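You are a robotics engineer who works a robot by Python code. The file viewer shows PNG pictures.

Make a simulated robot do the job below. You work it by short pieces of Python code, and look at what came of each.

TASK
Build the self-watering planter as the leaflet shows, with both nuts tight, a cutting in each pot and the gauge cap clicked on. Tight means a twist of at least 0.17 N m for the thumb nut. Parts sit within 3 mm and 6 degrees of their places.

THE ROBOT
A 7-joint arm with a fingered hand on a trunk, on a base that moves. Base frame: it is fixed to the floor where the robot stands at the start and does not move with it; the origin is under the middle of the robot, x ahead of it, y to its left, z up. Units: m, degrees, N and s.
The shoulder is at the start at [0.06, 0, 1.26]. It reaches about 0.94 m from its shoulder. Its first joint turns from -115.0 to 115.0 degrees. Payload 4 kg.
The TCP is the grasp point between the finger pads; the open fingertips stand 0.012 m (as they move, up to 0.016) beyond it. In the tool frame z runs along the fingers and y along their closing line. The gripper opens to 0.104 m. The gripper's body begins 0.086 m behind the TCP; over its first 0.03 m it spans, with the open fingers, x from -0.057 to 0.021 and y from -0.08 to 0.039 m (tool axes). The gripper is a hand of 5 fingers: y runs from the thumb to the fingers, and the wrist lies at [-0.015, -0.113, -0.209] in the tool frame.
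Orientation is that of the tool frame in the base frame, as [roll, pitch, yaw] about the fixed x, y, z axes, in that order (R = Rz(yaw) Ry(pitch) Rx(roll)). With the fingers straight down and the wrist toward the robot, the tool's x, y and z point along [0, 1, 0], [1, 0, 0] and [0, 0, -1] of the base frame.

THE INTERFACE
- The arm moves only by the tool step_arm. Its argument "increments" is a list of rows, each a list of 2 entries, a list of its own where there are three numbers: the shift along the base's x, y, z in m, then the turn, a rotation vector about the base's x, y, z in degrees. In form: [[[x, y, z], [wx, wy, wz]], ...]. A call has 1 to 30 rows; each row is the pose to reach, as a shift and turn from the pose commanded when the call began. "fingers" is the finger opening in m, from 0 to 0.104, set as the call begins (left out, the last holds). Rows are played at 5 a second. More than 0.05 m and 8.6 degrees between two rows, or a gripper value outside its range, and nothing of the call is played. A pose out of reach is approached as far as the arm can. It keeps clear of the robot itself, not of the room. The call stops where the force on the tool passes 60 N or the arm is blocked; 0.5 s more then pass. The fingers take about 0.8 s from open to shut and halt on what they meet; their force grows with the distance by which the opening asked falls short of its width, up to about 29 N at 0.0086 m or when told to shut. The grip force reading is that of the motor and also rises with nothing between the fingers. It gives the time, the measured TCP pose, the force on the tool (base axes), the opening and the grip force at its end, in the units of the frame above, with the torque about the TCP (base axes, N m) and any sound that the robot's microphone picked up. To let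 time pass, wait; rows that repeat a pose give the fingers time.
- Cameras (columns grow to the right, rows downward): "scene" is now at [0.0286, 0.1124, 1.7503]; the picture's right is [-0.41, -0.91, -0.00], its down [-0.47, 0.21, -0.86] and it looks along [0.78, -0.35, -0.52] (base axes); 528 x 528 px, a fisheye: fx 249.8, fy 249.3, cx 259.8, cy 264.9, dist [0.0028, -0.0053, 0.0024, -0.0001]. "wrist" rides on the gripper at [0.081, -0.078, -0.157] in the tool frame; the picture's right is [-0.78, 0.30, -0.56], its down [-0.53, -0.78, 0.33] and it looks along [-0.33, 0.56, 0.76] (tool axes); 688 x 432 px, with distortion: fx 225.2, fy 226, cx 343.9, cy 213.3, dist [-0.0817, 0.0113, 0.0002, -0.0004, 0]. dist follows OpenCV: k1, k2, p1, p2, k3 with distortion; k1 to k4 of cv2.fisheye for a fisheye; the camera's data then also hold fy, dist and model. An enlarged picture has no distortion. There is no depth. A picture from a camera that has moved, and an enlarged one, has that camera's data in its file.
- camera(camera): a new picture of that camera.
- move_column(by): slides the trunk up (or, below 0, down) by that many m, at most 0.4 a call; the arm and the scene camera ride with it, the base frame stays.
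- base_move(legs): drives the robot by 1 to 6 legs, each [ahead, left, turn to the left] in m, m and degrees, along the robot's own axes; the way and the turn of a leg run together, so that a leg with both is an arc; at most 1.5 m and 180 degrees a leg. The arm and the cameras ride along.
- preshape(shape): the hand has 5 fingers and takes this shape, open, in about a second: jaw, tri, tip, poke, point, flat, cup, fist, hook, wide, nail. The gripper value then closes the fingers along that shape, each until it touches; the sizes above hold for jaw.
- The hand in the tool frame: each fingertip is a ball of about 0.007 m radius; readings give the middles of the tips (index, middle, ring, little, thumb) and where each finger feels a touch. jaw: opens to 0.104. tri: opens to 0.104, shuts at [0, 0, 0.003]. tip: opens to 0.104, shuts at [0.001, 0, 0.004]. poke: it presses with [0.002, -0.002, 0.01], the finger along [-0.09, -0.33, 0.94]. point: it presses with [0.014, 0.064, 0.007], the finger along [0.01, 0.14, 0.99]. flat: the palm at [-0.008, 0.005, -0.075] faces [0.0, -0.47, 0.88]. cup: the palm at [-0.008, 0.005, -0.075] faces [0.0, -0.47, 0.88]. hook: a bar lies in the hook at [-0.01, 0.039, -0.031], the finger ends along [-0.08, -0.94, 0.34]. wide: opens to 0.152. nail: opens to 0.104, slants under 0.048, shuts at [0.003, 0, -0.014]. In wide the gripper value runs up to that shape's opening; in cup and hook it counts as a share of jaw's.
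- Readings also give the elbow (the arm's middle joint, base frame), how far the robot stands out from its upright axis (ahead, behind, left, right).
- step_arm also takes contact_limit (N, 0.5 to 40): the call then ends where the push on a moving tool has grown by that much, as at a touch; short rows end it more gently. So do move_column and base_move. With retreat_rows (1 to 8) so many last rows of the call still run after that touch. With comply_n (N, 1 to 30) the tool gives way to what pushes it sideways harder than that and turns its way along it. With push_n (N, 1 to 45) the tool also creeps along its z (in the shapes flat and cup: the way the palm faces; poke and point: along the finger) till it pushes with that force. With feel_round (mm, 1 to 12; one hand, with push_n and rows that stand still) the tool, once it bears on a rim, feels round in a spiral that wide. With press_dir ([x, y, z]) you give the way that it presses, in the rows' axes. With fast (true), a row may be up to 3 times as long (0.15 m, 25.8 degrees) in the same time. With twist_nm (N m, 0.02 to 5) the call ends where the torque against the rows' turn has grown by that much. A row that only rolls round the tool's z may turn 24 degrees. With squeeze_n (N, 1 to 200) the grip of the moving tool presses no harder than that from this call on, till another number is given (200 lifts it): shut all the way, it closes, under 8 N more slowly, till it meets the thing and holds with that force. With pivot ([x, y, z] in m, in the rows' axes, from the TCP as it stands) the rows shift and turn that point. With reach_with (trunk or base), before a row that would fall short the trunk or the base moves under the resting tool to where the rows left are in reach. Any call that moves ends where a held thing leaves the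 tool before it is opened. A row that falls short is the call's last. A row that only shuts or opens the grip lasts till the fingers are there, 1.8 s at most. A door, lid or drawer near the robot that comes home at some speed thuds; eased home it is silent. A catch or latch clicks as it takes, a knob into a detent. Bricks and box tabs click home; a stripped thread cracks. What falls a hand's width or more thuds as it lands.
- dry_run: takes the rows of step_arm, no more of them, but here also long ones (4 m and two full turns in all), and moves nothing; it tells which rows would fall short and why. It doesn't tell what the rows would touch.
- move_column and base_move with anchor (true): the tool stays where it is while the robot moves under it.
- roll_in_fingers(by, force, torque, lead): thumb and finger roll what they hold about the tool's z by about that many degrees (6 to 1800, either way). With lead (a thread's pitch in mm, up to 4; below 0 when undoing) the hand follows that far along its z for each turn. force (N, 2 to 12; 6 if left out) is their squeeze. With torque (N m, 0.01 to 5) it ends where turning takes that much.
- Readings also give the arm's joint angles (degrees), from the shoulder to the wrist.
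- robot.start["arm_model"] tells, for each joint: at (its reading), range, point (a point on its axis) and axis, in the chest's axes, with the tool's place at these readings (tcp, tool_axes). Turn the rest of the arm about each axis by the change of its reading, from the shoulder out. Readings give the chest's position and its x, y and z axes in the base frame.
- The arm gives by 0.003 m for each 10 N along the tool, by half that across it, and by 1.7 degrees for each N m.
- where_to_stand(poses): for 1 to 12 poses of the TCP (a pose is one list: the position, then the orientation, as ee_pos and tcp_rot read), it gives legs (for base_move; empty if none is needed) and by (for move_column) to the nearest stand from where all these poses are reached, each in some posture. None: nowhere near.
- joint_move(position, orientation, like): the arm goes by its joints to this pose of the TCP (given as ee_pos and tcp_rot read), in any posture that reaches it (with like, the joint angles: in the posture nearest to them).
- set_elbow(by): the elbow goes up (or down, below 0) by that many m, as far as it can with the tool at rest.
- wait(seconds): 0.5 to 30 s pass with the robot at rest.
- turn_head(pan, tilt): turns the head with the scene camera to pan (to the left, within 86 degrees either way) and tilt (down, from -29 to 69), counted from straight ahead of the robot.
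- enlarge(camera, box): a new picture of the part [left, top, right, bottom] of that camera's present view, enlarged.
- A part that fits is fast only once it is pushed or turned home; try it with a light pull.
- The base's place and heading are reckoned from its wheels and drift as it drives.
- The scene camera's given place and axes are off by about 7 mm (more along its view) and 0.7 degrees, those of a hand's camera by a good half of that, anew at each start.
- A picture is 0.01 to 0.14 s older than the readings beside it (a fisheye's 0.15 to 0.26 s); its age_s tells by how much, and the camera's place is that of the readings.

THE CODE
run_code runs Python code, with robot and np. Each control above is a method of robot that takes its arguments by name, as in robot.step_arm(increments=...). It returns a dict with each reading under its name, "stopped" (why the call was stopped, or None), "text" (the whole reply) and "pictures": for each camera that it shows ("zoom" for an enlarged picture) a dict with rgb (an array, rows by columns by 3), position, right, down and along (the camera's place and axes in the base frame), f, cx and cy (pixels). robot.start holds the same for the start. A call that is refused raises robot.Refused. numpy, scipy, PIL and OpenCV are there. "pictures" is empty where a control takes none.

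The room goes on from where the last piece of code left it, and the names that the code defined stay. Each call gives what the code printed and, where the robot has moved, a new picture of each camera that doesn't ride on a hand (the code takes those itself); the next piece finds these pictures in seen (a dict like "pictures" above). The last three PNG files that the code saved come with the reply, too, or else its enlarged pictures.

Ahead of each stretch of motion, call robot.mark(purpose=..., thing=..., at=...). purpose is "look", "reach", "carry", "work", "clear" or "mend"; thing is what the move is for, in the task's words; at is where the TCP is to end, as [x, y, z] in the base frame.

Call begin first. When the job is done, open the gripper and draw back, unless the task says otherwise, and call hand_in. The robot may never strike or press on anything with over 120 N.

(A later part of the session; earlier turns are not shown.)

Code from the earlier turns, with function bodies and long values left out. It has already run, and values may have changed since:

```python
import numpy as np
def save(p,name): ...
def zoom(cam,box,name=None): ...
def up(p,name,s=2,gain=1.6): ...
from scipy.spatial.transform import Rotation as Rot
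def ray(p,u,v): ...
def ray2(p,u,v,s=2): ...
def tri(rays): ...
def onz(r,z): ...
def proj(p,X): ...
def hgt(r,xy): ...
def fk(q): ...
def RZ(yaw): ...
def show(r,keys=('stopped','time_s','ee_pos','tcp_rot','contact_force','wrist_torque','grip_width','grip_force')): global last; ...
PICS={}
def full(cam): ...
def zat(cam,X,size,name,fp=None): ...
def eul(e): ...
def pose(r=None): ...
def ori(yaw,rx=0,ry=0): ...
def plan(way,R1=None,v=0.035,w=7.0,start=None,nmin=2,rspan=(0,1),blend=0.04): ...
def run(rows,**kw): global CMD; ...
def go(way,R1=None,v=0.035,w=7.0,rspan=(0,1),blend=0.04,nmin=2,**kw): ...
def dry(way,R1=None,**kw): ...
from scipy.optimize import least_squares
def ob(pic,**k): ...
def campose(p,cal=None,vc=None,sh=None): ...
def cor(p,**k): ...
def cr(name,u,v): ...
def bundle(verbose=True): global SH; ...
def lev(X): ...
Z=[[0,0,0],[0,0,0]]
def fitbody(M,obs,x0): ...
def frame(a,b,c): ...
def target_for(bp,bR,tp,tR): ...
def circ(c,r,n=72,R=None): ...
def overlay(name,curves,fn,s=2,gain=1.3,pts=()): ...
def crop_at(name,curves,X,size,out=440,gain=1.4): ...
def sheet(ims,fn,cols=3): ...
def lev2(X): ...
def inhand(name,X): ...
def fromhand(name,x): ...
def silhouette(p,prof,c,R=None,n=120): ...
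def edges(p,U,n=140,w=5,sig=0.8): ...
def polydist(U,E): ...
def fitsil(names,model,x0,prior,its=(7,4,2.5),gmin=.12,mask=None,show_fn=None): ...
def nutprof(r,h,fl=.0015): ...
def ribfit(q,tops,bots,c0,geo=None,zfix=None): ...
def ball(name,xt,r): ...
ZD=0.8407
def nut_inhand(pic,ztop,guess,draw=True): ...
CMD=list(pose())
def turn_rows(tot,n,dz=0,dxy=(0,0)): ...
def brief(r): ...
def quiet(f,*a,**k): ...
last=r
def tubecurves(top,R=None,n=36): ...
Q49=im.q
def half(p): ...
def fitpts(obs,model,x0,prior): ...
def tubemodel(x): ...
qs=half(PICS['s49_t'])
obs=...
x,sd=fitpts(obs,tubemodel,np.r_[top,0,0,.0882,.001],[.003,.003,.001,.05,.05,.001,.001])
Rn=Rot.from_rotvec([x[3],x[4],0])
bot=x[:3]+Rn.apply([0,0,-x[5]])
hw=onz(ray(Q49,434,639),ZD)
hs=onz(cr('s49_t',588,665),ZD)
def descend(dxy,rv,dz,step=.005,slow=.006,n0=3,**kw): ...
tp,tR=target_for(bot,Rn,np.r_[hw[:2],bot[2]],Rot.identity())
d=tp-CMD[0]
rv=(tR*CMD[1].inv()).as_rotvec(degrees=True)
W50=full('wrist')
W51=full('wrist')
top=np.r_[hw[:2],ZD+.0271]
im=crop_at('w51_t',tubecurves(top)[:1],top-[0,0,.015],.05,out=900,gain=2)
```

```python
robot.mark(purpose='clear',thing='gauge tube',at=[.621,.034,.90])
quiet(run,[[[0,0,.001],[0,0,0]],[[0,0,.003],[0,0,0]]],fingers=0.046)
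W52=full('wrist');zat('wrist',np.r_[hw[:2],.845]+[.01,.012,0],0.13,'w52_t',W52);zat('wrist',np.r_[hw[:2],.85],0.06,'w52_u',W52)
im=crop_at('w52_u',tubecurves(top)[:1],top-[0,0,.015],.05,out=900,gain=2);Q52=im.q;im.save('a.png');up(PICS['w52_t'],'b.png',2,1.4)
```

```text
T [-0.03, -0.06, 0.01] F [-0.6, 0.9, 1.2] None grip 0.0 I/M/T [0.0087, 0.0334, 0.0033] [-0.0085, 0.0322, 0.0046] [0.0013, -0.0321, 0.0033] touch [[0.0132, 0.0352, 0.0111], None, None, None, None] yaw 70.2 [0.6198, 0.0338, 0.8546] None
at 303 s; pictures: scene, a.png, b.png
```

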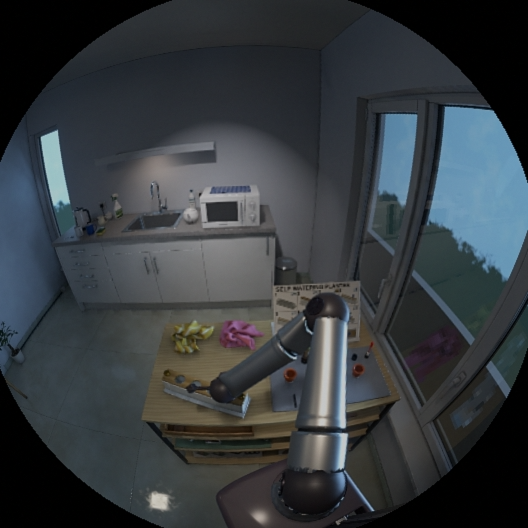

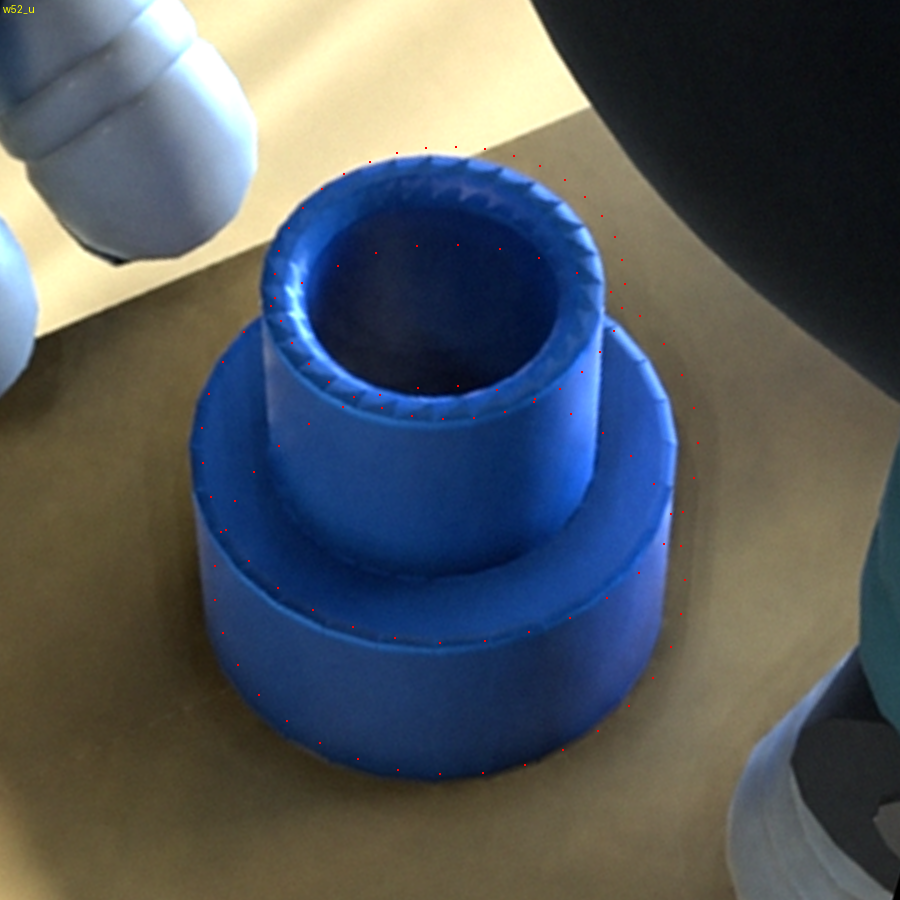

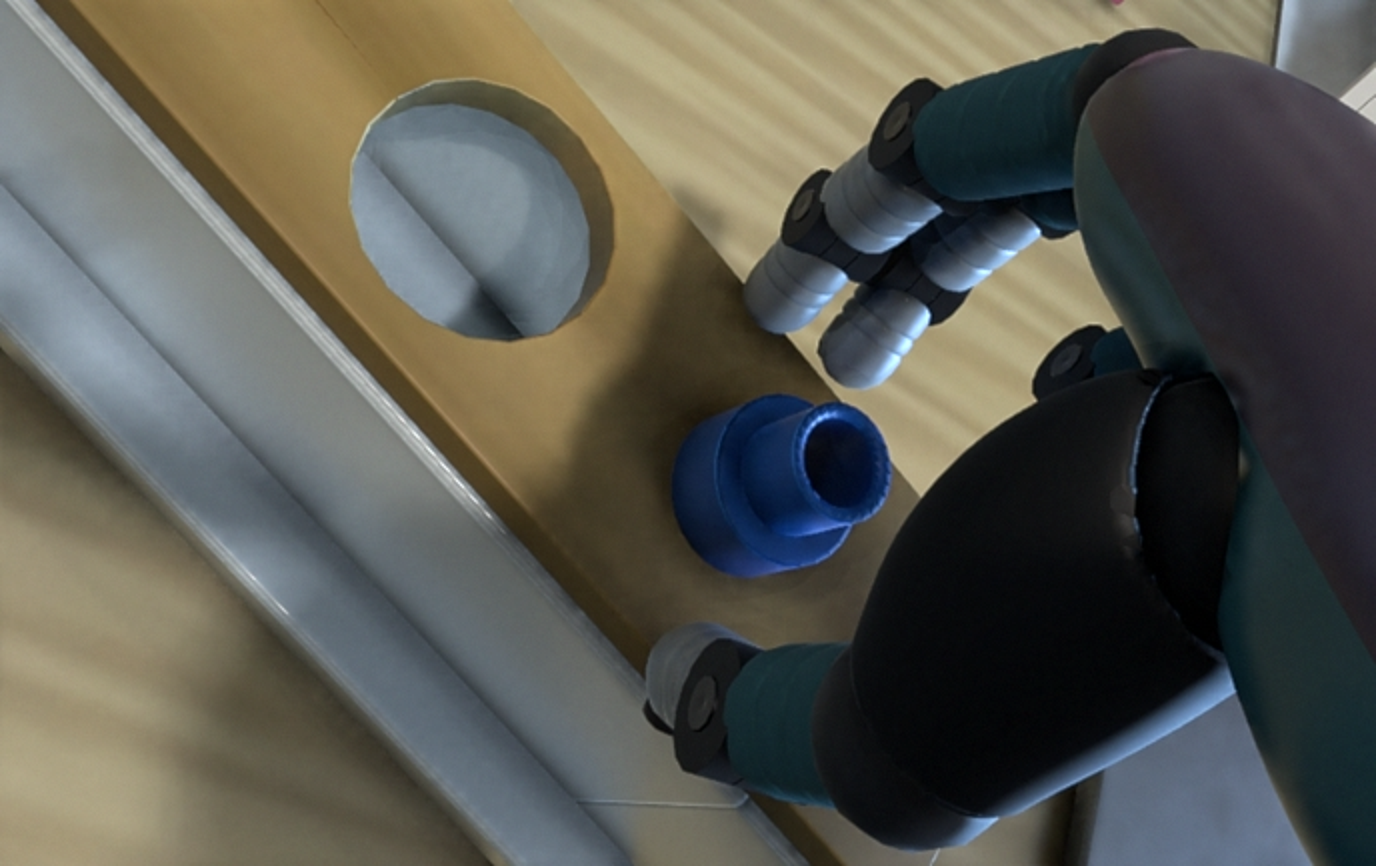

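```python
FL=np.array([.5629,-.6098,.8681]);R7=ori(42)
g=np.r_[FL[:2],.8640]
way=[CMD[0]+[0,0,.075],[.545,-.30,.94],g+[-.005,.012,.07],g+[0,0,.03],g]
rows=plan(way,R7,v=.036,blend=.05,rspan=(.1,.8));rows+=[rows[-1]];print(len(rows),robot.dry_run(increments=rows)['text'].split('\n')[0])
robot.mark(purpose='reach',thing='float',at=[float(v) for v in g])
run(rows,fingers=0.034)
W53=full('wrist');S53=full('scene');zat('wrist',FL-[0,0,.04],0.12,'w53_f',W53);zat('scene',[.62,.034,.855],0.12,'s53_R',S53)
def floatcurves(top,R=None,n=24):
    R=R or Rot.identity()
    return [np.vstack([circ(top+R.apply([0,0,-h]),r,n,R) for r,h in ((.0061,.001),(.0061,.0258))]),np.vstack([circ(top+R.apply([0,0,-h]),r,n,R) for r,h in((.006,.0727),(.006,.1018))])]
im=crop_at('w53_f',floatcurves(FL),FL-[0,0,.04],.085,out=800,gain=1.8);Q53=im.q;im.save('a.png');up(PICS['s53_R'],'b.png',2,1.3)
print(inhand('w53_f',FL)*1e3)
```

```text
28 every row is in reach
time_s: 309.2
ee_pos: [0.5627, -0.6087, 0.8587]
tcp_rot: [-179.5, 0.2, 42.1]
contact_force: [0.0, 0.6, 0.5]
wrist_torque: [-0.01, -0.01, 0.0]
grip_width: 0.0339
grip_force: 0.1
shape: tri
fingertips: [[0.0068, 0.0244, 0.0039], [-0.0087, 0.0235, 0.0046], [-0.0252, -0.0062, -0.0559], [-0.0367, -0.0083, -0.0619], [0.0008, -0.0254, 0.003]]
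joint angles: [78.9, 81.9, 45.2, 53.0, 114.7, -25.9, -161.7]
elbow: [0.2367, -0.3416, 1.2372]
joints allow a turn about the tool's z of: [80.0, 0.0]
trunk travel left (down, up): [-0.767, 0.223]
robot x, y, heading: [0.1083, 0.0011, -0.1]
stands out: [0.501, 0.276, 0.276, 0.668]
chest position: [0.1109, -0.0011, 1.1869]
chest axes: [[1.0, -0.001, -0.0009], [0.001, 1.0, 0.0016], [0.0009, -0.0016, 1.0]]
head pan, tilt: [-23.9, 31.1]
cmd-meas [ 0.2 -1.1  5.3] [-0.2373 -0.4834 -0.0991]
[-0.6219  0.8682 -9.4058]
at 309 s; pictures: scene, a.png, b.png
```

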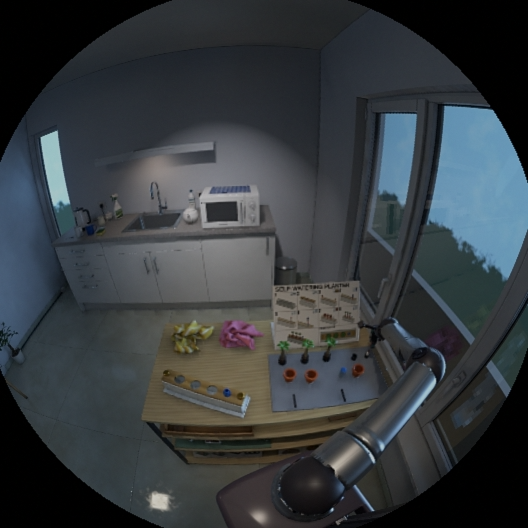

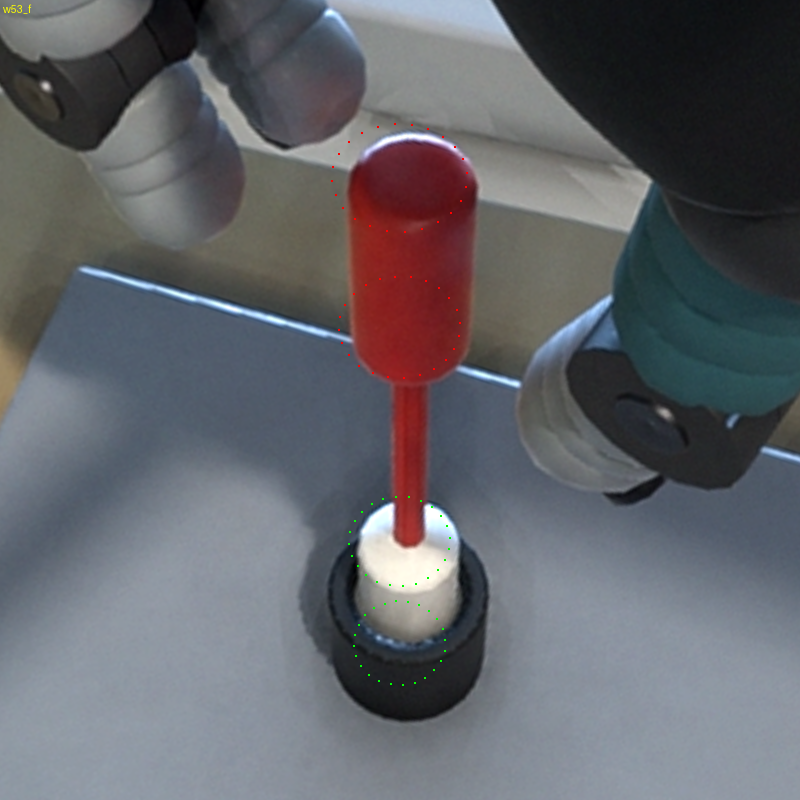

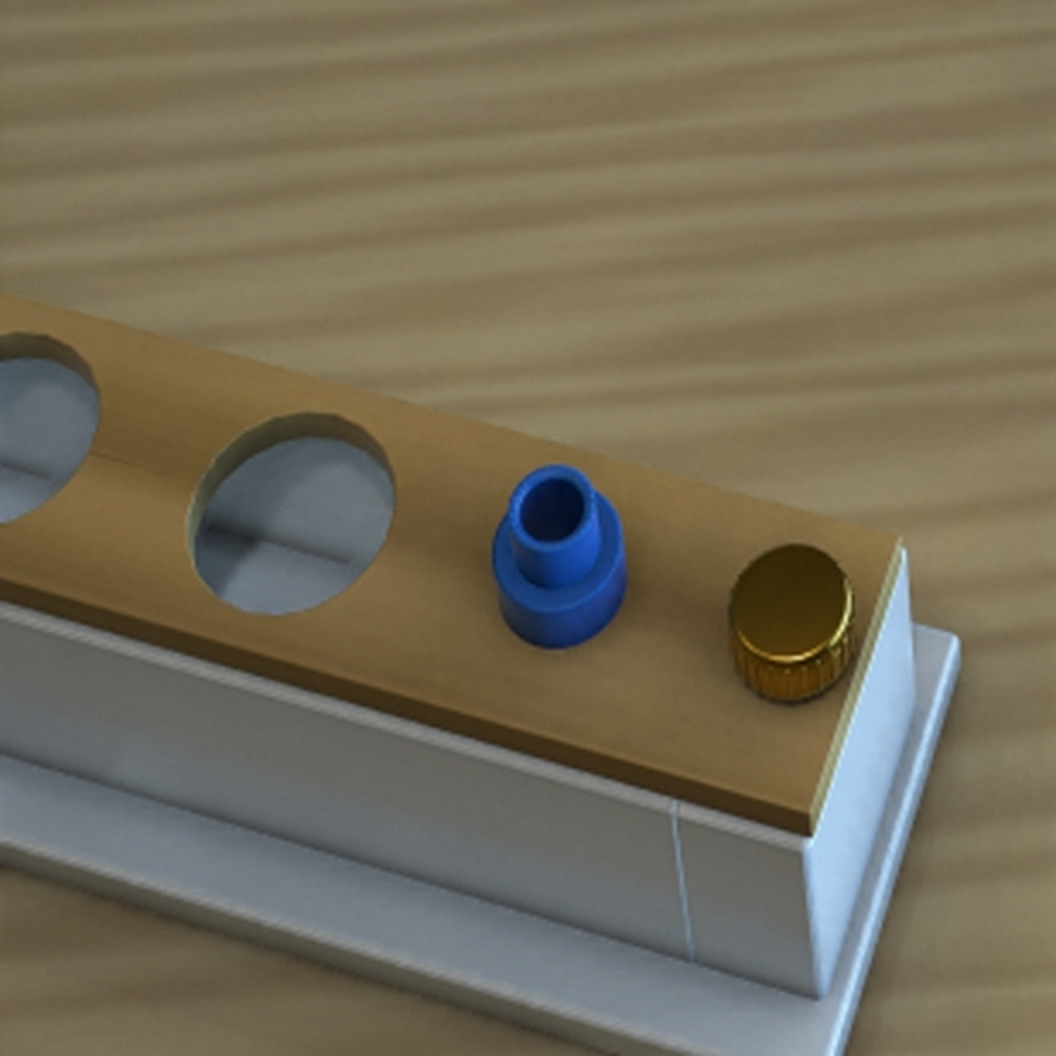

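```python
import inspect
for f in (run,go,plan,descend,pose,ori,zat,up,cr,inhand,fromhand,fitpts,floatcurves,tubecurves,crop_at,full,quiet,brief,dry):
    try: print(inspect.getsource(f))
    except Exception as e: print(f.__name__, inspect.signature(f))
print(CMD[0], pose()[0], eul(pose()[1]))
print(last['text'])
```

```text
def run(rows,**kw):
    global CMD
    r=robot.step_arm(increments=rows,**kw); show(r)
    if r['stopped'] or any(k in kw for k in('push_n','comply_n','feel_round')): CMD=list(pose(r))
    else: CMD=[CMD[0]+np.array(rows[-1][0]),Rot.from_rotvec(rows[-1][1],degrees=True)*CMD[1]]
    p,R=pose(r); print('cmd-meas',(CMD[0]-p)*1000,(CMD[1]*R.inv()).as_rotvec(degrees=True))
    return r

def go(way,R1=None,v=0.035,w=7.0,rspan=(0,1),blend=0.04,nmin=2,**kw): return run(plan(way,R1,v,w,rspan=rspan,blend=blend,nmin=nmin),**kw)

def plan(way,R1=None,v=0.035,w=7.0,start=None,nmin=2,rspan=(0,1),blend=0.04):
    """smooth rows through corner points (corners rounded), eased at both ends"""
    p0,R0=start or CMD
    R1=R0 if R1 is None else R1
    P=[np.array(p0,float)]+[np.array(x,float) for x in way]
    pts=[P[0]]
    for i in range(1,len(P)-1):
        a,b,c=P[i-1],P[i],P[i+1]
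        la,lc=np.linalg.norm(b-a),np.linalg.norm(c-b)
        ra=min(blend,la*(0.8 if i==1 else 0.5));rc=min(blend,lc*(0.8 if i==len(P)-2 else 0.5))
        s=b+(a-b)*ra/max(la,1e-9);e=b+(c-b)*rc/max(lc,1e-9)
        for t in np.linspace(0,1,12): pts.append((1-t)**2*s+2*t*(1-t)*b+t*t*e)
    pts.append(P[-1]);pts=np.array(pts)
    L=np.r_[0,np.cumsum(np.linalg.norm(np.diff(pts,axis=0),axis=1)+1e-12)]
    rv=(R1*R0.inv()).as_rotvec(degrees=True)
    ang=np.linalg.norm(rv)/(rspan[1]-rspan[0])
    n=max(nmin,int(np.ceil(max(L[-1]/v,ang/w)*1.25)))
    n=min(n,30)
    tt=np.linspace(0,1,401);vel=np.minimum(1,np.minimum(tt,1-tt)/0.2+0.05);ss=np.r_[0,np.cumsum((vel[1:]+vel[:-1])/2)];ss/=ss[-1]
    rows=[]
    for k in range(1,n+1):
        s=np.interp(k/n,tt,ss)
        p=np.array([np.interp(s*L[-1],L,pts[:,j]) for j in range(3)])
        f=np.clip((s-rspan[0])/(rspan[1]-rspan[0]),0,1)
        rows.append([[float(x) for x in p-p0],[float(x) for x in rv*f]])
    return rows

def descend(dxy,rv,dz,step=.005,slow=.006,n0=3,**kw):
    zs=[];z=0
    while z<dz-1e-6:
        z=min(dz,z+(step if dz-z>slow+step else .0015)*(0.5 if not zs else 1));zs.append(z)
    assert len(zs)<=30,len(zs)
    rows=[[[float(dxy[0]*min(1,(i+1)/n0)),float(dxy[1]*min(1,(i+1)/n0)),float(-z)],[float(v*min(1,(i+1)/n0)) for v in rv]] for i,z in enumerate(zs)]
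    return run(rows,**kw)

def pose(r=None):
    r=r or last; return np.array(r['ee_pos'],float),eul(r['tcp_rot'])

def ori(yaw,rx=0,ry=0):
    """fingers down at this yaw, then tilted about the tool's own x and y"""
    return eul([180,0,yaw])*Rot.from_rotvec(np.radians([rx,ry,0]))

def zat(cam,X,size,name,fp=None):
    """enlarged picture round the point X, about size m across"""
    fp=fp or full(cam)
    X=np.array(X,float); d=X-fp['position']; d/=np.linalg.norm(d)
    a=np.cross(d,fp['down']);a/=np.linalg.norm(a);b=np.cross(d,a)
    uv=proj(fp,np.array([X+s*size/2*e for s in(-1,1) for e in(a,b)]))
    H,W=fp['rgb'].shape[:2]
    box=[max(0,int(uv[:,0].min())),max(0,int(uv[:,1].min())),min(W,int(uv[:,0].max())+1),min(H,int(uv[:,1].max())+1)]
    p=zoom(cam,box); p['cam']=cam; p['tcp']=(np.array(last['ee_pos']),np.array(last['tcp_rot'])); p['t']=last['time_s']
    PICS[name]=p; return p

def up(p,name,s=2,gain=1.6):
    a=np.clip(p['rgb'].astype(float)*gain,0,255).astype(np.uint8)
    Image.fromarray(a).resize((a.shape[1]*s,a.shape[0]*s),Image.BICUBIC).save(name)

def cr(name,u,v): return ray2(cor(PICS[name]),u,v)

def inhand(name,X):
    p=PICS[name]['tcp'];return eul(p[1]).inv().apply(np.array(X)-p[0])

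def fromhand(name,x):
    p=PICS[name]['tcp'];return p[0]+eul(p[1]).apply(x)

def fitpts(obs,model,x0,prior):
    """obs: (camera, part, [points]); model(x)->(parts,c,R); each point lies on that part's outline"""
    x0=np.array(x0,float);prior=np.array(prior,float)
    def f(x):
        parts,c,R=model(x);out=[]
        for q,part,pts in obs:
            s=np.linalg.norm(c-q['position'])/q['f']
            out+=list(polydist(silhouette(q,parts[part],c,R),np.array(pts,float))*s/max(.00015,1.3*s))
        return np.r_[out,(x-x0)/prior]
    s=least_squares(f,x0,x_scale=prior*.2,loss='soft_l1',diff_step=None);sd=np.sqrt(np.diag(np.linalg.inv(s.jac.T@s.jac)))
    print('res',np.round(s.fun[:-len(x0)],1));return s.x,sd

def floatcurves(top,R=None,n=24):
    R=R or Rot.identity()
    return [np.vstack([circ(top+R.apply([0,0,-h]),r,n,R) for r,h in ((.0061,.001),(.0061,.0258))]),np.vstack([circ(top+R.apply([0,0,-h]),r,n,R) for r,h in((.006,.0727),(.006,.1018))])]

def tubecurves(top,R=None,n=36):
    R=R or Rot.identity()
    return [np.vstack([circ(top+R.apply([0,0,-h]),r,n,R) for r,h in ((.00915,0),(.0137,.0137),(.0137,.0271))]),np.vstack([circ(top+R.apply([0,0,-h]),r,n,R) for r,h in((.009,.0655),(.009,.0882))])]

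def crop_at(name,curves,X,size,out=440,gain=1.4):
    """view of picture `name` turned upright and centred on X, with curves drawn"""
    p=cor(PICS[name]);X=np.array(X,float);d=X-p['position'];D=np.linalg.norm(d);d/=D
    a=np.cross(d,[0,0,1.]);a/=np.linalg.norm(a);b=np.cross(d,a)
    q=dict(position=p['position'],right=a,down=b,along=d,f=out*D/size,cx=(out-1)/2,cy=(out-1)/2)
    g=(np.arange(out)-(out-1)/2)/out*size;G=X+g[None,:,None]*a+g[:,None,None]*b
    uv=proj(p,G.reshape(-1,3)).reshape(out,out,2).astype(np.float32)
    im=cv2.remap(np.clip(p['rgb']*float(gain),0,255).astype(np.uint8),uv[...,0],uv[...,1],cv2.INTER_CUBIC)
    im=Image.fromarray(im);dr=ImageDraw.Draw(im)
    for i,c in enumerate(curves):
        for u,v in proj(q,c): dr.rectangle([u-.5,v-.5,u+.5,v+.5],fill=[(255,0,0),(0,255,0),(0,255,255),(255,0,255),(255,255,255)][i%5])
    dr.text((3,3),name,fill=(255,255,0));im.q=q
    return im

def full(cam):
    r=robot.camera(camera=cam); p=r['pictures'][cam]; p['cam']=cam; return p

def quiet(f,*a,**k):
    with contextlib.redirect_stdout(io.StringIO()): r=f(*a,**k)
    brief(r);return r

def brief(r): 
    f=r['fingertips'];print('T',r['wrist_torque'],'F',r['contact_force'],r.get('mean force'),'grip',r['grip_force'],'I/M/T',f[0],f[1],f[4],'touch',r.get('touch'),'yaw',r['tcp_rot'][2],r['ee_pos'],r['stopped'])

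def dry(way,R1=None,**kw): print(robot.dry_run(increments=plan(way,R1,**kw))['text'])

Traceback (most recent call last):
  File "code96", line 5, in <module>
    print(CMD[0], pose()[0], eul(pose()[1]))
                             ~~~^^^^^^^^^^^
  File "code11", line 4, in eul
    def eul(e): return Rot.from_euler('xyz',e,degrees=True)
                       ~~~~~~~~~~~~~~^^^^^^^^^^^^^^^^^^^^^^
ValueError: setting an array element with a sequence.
at 309 s; pictures: none, as the robot has not moved
```

```python
print(CMD[0],CMD[1].as_euler('xyz',degrees=True), pose()[0])
print(last['text'])
print(last.keys())
fp=full('wrist'); up(fp,'w.png',2,1.3)
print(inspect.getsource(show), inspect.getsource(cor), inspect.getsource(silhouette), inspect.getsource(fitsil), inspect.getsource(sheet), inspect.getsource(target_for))
```

```text
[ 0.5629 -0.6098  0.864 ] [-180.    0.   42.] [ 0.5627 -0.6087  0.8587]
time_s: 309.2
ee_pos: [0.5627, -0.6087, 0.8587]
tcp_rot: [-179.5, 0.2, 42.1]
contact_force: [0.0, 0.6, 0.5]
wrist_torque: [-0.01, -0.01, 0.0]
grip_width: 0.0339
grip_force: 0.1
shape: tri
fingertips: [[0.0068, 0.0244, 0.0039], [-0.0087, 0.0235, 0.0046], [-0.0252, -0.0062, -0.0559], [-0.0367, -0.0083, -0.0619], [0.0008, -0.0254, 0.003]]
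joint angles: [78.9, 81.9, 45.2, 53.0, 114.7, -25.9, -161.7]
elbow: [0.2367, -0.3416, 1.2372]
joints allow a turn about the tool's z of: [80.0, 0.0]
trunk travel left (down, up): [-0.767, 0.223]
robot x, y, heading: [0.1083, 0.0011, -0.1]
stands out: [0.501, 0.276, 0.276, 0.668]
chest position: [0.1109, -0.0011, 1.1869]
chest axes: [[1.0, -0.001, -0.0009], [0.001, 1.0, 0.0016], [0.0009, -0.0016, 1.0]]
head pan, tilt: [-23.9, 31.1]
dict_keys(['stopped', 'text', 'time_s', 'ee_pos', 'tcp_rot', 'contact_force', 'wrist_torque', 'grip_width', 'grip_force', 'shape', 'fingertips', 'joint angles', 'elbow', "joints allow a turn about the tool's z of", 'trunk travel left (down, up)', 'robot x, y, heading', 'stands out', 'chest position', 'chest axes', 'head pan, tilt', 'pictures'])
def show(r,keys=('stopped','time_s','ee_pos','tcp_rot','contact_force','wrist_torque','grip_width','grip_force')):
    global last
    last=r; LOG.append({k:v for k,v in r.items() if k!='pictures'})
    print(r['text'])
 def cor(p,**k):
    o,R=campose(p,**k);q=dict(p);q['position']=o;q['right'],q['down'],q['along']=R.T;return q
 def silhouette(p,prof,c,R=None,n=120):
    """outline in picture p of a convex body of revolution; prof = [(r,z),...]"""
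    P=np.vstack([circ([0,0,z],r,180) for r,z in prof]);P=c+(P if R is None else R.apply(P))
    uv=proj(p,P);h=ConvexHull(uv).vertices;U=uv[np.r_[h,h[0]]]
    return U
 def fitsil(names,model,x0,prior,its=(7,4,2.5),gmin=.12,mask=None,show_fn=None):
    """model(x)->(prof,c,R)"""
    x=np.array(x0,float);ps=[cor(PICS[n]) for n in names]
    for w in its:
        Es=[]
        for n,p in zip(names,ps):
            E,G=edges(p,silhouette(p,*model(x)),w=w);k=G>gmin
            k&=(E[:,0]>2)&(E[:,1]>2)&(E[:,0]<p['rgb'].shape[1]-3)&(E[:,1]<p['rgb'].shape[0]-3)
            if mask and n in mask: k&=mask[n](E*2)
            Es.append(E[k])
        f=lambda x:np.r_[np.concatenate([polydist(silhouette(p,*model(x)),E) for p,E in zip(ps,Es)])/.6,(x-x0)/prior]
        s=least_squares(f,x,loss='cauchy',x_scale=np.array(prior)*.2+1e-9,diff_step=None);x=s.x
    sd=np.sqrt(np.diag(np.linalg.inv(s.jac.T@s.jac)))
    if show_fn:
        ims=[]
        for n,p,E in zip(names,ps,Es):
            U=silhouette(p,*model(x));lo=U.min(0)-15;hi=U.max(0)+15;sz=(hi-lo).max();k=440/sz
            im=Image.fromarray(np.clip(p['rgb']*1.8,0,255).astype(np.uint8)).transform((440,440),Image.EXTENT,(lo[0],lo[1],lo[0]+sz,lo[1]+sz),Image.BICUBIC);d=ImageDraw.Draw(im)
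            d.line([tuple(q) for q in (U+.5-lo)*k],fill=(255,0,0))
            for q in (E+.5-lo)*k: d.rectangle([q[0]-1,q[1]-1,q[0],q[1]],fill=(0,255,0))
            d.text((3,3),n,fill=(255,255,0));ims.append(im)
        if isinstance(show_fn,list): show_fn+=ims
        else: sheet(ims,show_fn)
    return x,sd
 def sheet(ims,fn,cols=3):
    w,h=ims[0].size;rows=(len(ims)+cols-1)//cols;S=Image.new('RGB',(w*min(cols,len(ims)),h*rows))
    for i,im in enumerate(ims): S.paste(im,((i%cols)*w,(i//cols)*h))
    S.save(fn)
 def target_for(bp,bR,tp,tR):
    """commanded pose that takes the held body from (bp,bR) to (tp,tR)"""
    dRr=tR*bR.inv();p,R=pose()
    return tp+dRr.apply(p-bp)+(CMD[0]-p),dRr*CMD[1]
at 309 s; pictures: w.png
```

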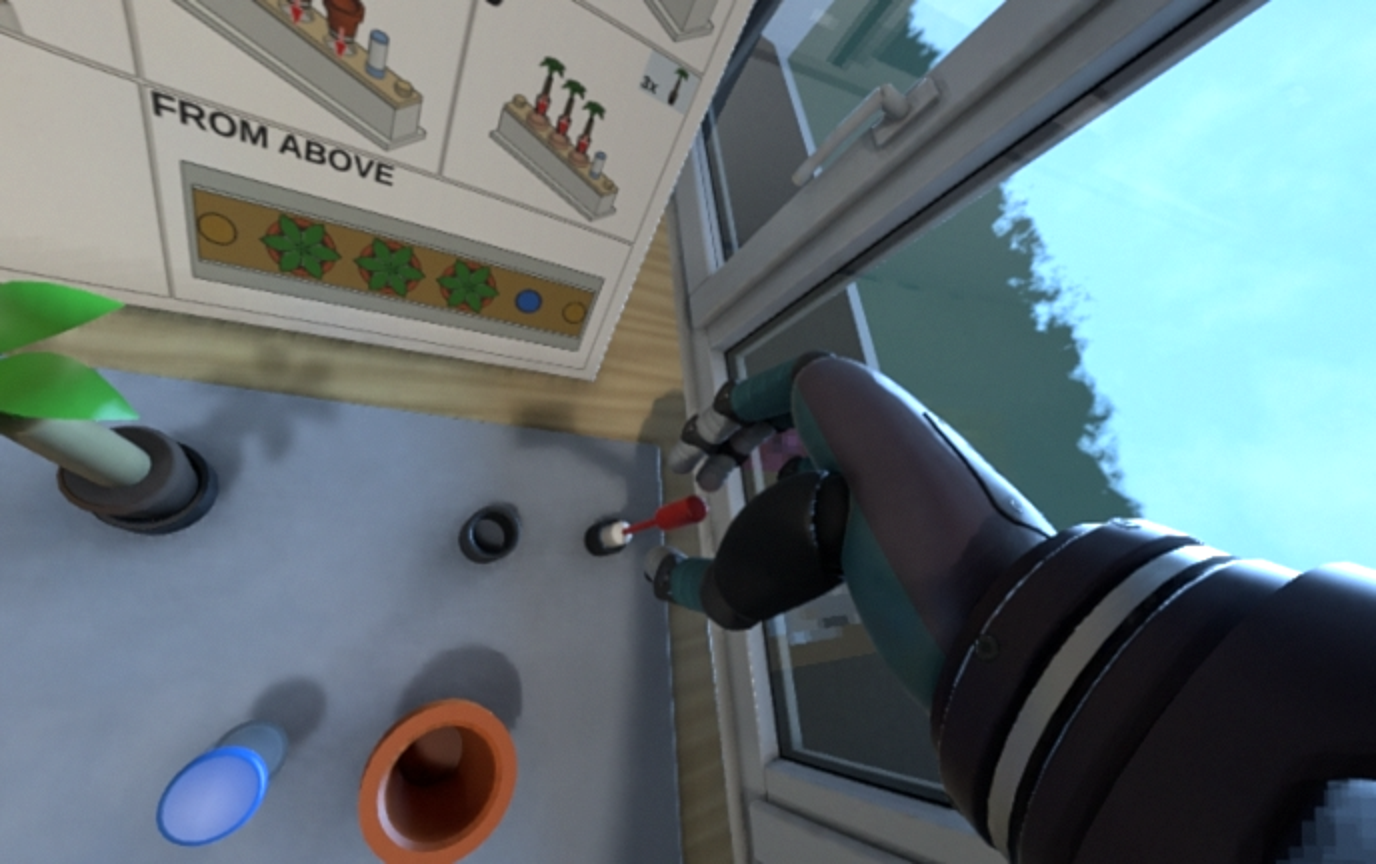

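```python
CMD=list(pose())
robot.mark(purpose='reach',thing='float',at=[0.562,-0.6085,0.863])
quiet(run,[[[-0.0005,0.0003,0.0025],[0,0,0]],[[-0.0008,0.0004,0.0045],[0,0,0]]],fingers=0.02)
quiet(run,[Z],fingers=0.0,squeeze_n=5)
print(last['grip_width'])
fp=full('wrist'); p=zat('wrist',[FL[0],FL[1],0.82],0.14,'w91',fp); up(p,'w.png',2,1.5)
```

```text
T [0.03, 0.0, 0.01] F [0.5, 0.2, -0.4] None grip 0.9 I/M/T [0.0093, 0.0164, 0.0039] [-0.0091, 0.0166, 0.003] [0.0006, -0.0157, 0.0021] touch None yaw 42.2 [0.5615, -0.607, 0.8632] None
T [0.01, 0.01, -0.02] F [0.2, -0.9, 0.1] [-0.35, -0.05, -0.09] grip 0.7 I/M/T [0.0086, 0.008, 0.0049] [-0.0082, 0.0097, 0.0042] [-0.0001, -0.013, 0.0038] touch [[0.0028, 0.0049, 0.0041], [-0.0034, 0.0042, 0.0043], None, None, [-0.0001, -0.0058, 0.0025]] yaw 42.3 [0.5617, -0.6068, 0.8634] None
0.0038
at 311 s; pictures: scene, w.png
```

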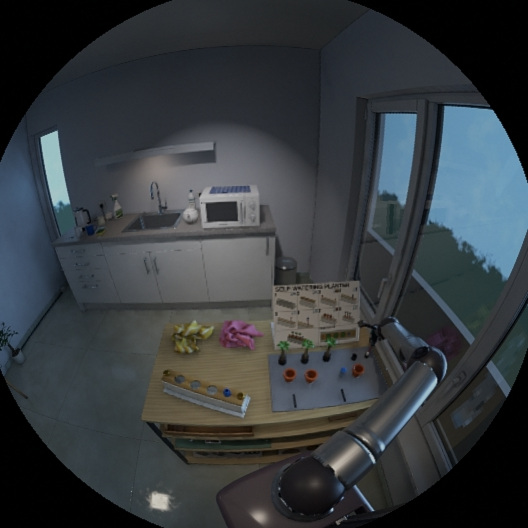

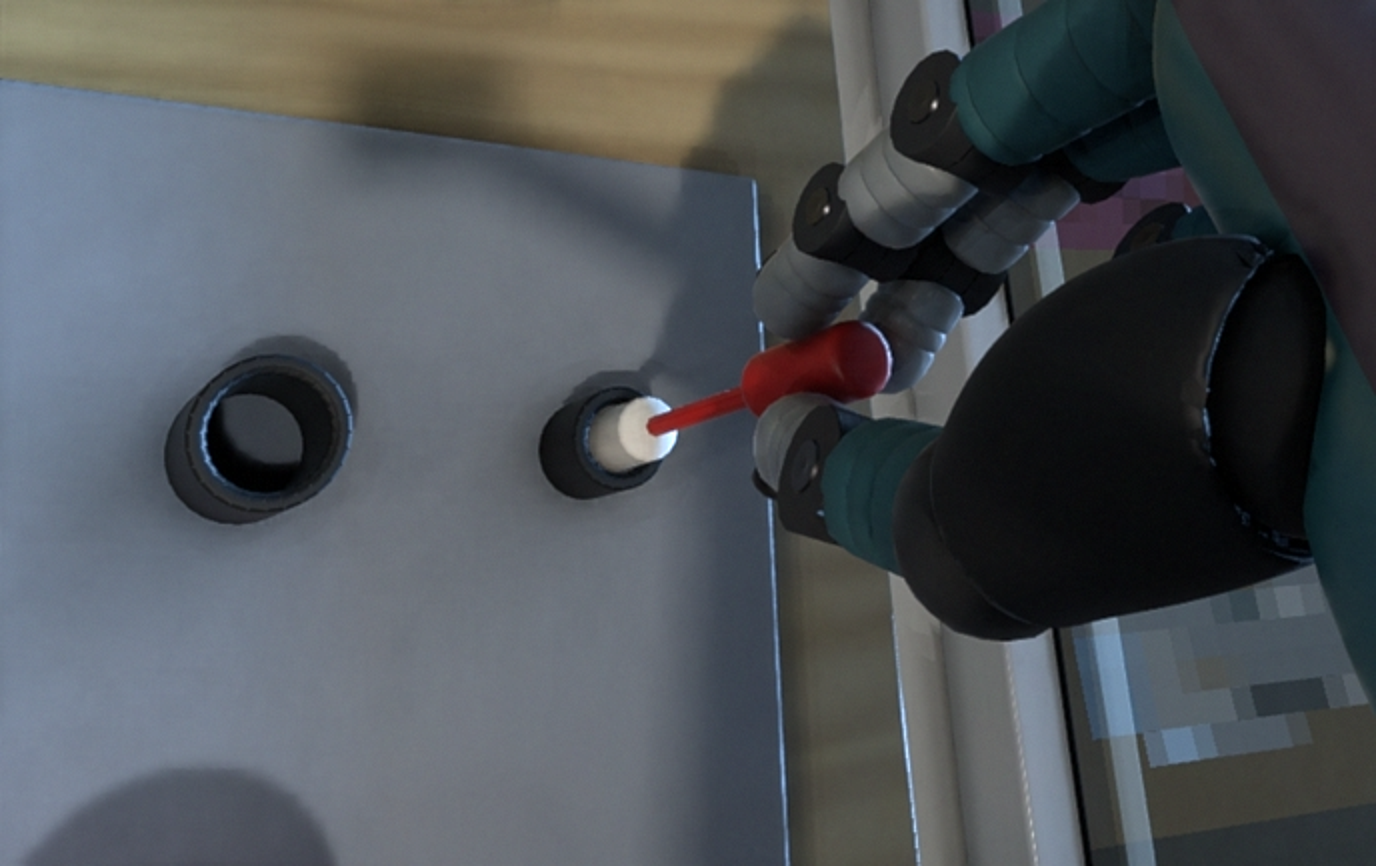

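```python
robot.mark(purpose='carry',thing='float',at=[0.621,0.0346,0.881])
rows=[[[0,0,z],[0,0,0]] for z in (.002,.007,.014,.024,.038,.056,.075)]
quiet(run,rows)
print(last['grip_width'])
fp=full('wrist'); p=zat('wrist',pose()[0]+[0,0,-0.04],0.14,'w92',fp); up(p,'w.png',2,1.5)
```

```text
T [-0.03, -0.01, 0.0] F [0.0, -0.1, -0.3] None grip 4.8 I/M/T [0.0098, 0.0066, 0.0039] [-0.009, 0.0073, 0.0035] [0.0005, -0.0111, 0.0028] touch [[0.005, 0.0043, 0.0046], [-0.0053, 0.0045, 0.0045], None, None, [-0.0005, -0.0047, 0.0024]] yaw 42.1 [0.5622, -0.6076, 0.9399] None
0.0045
at 313 s; pictures: scene, w.png
```

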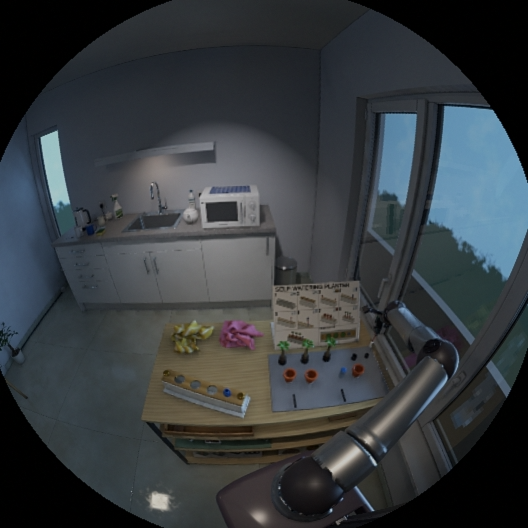

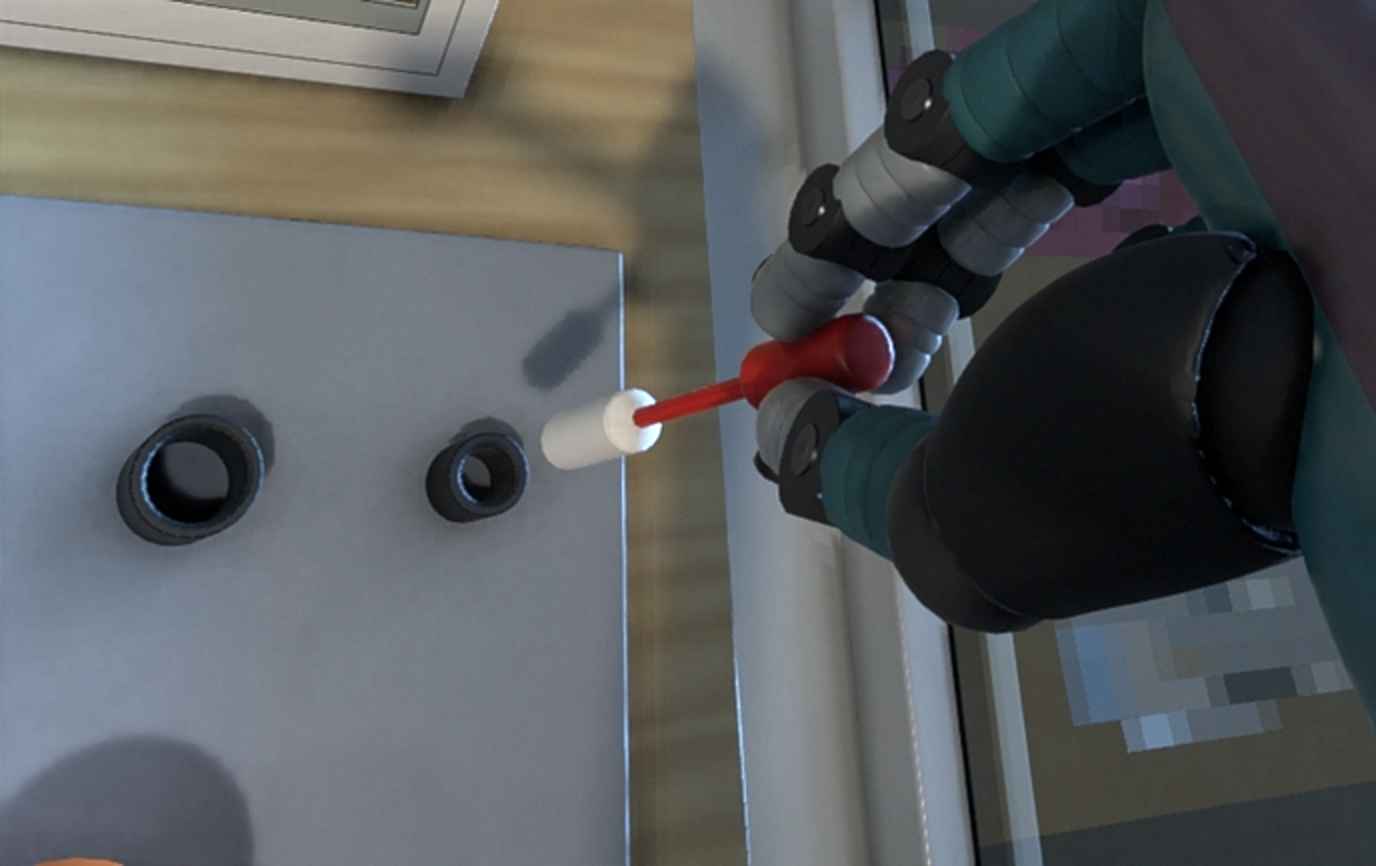

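```python
fs=full('scene'); P0=pose()[0]
zat('scene',P0+[0,0,-0.045],0.16,'s92_fl',fs); zat('scene',[0.6209,0.0346,0.86],0.16,'s92_tb',fs)
top=fromhand('w92',np.array([-0.0003,0.0003,-0.0047]));Rf=pose()[1]*ori(42).inv()
ims=[crop_at(n,floatcurves(top,Rf),top-[0,0,.05],0.13,out=600,gain=1.7) for n in('w92','s92_fl')]
TBt=np.array([0.6209,0.0346,0.868])
ims.append(crop_at('s92_tb',tubecurves(TBt)[:1],TBt-[0,0,.01],0.07,out=600,gain=1.7))
sheet(ims,'a.png',3); I92=ims
dry([[0.555,-0.58,0.985],[0.545,-0.30,0.99],[0.6209,0.0346,0.985]],ori(60),v=0.045,blend=0.1)
```

```text
every row is in reach
fingertips at the last pose, as now bent (base frame): [[0.631, 0.039, 0.982], [0.623, 0.023, 0.982], [0.604, 0.016, 1.049], [0.596, 0.007, 1.054], [0.611, 0.04, 0.983]]
at 313 s; pictures: scene, a.png
```

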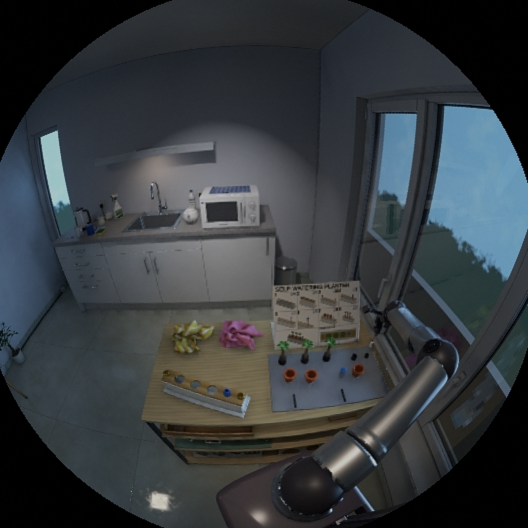

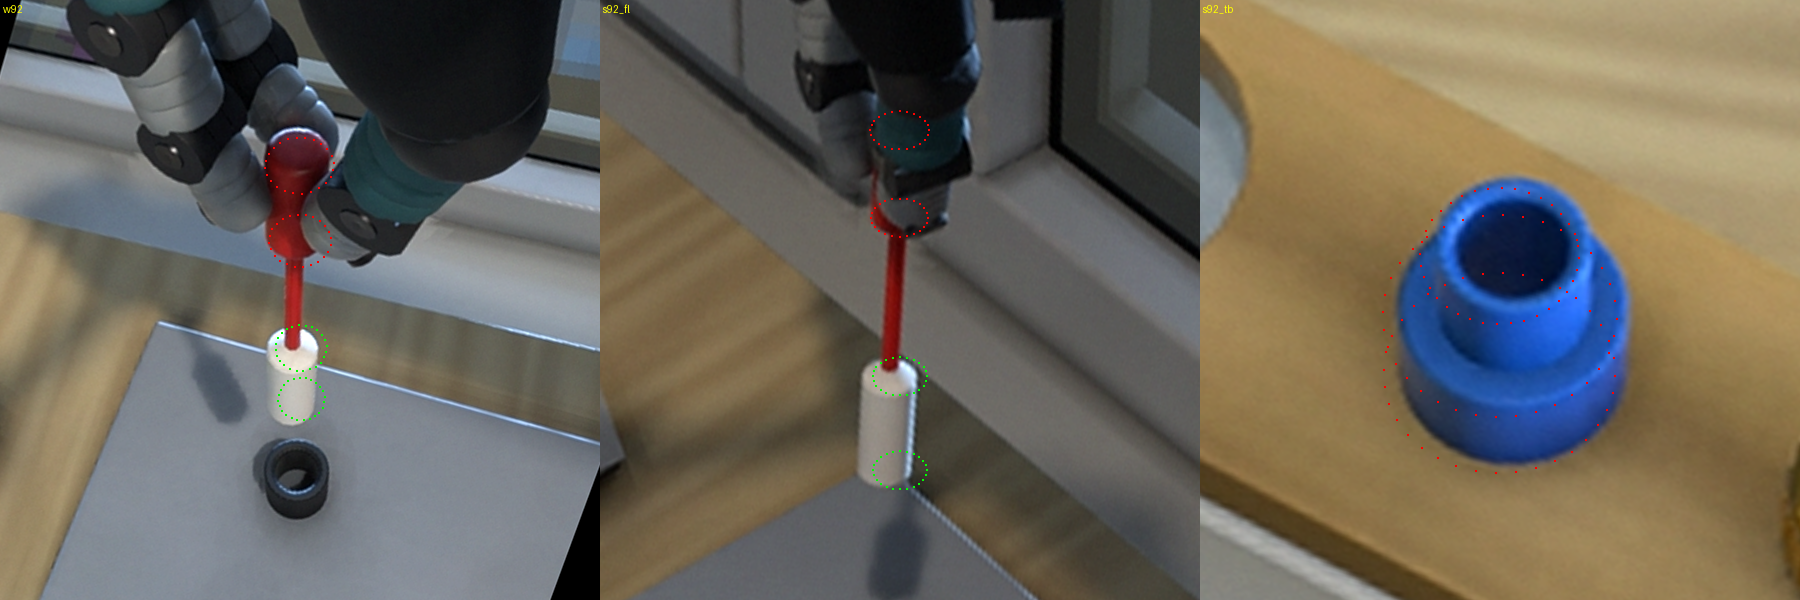

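```python
def flmodel(x):
    R=Rot.from_rotvec([x[3],x[4],0]); 
    return {'head':[(.0055,0),(.0061,-.001),(.0061,-.0258)],'body':[(.0054,-.0727),(.0054,-.1018)]},np.array(x[:3]),R
obs=[(I92[0].q,'head',[(265,160),(297,127),(330,158),(266,235),(280,257)]),
     (I92[0].q,'body',[(267,349),(293,327),(318,349),(268,403),(291,424),(315,403)]),
     (I92[1].q,'body',[(261,378),(317,378),(275,362),(257,467),(284,487),(311,466)]),
     (I92[1].q,'head',[(271,215),(295,237)])]
x,sd=fitpts(obs,flmodel,[*top,0,0],[.0012,.0012,.002,.05,.05])
_,c,Rb=flmodel(x); print(x,sd,np.degrees(x[3:]))
print('top in hand',inhand('w92',c)*1000,'bottom',inhand('w92',c+Rb.apply([0,0,-.1018]))*1000)
FH=(inhand('w92',c),pose()[1].inv()*Rb)
```

```text
res [-0.6  1.  -1.9 -0.7 -0.1  1.9  2.5  2.   1.4 -0.1  2.3  4.1  1.1 -0.4  3.6  0.2  0.6  0.6  3.9]
[ 0.5622 -0.6104  0.9443  0.0427 -0.0237] [0.0002 0.0005 0.0006 0.0047 0.0047] [ 2.4452 -1.359 ]
top in hand [-1.8995  2.0529 -4.434 ] bottom [ 2.8028  1.1587 97.2534]
at 313 s; pictures: none, as the robot has not moved
```

```python
def hold_target(H,tp,yaw):
    """TCP pose that puts the held body (H: pos,rot in hand) upright with its origin at tp"""
    ax=H[1].apply([0,0,1]); R0=ori(yaw); a=R0.apply(ax)
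    v=np.cross(a,[0,0,1]); R=Rot.from_rotvec(v/max(np.linalg.norm(v),1e-9)*np.arcsin(np.linalg.norm(v)))*R0
    return np.array(tp)-R.apply(H[0]),R
FH=(np.array([-0.0007,0.0014,-0.0045]),FH[1])
Pt,Rt=hold_target(FH,[0.6212,0.0338,0.868+0.012+0.1018],70)
print(Pt,Rt.as_euler('xyz',degrees=True))
quiet(go,[[0.555,-0.56,0.985],[0.550,-0.30,0.995],[Pt[0]-0.01,Pt[1]-0.03,0.993],Pt],Rt,v=0.04,blend=0.12)
fs=full('scene');fp=full('wrist')
zat('wrist',[0.621,0.0346,0.90],0.13,'w93',fp); zat('scene',[0.621,0.0346,0.90],0.13,'s93',fs)
top=fromhand('w93',FH[0]);Rf=pose()[1]*FH[1]
I93=[crop_at(n,floatcurves(top,Rf)+tubecurves(TBt)[:1],TBt+[0,0,.012],0.075,out=800,gain=1.5) for n in('w93','s93')]
sheet(I93,'a.png',2)
```

```text
[0.6201 0.0347 0.9773] [179.4962   2.6475  69.9884]
T [-0.02, -0.03, -0.03] F [-1.1, 0.6, -0.5] None grip 5.0 I/M/T [0.0084, 0.0059, 0.0043] [-0.0092, 0.0071, 0.0032] [-0.0009, -0.011, 0.0031] touch [[0.0041, 0.003, 0.0039], [-0.0047, 0.0036, 0.0026], None, None, [-0.0007, -0.0047, 0.0034]] yaw 69.8 [0.6204, 0.037, 0.9785] None
at 319 s; pictures: scene, a.png
```

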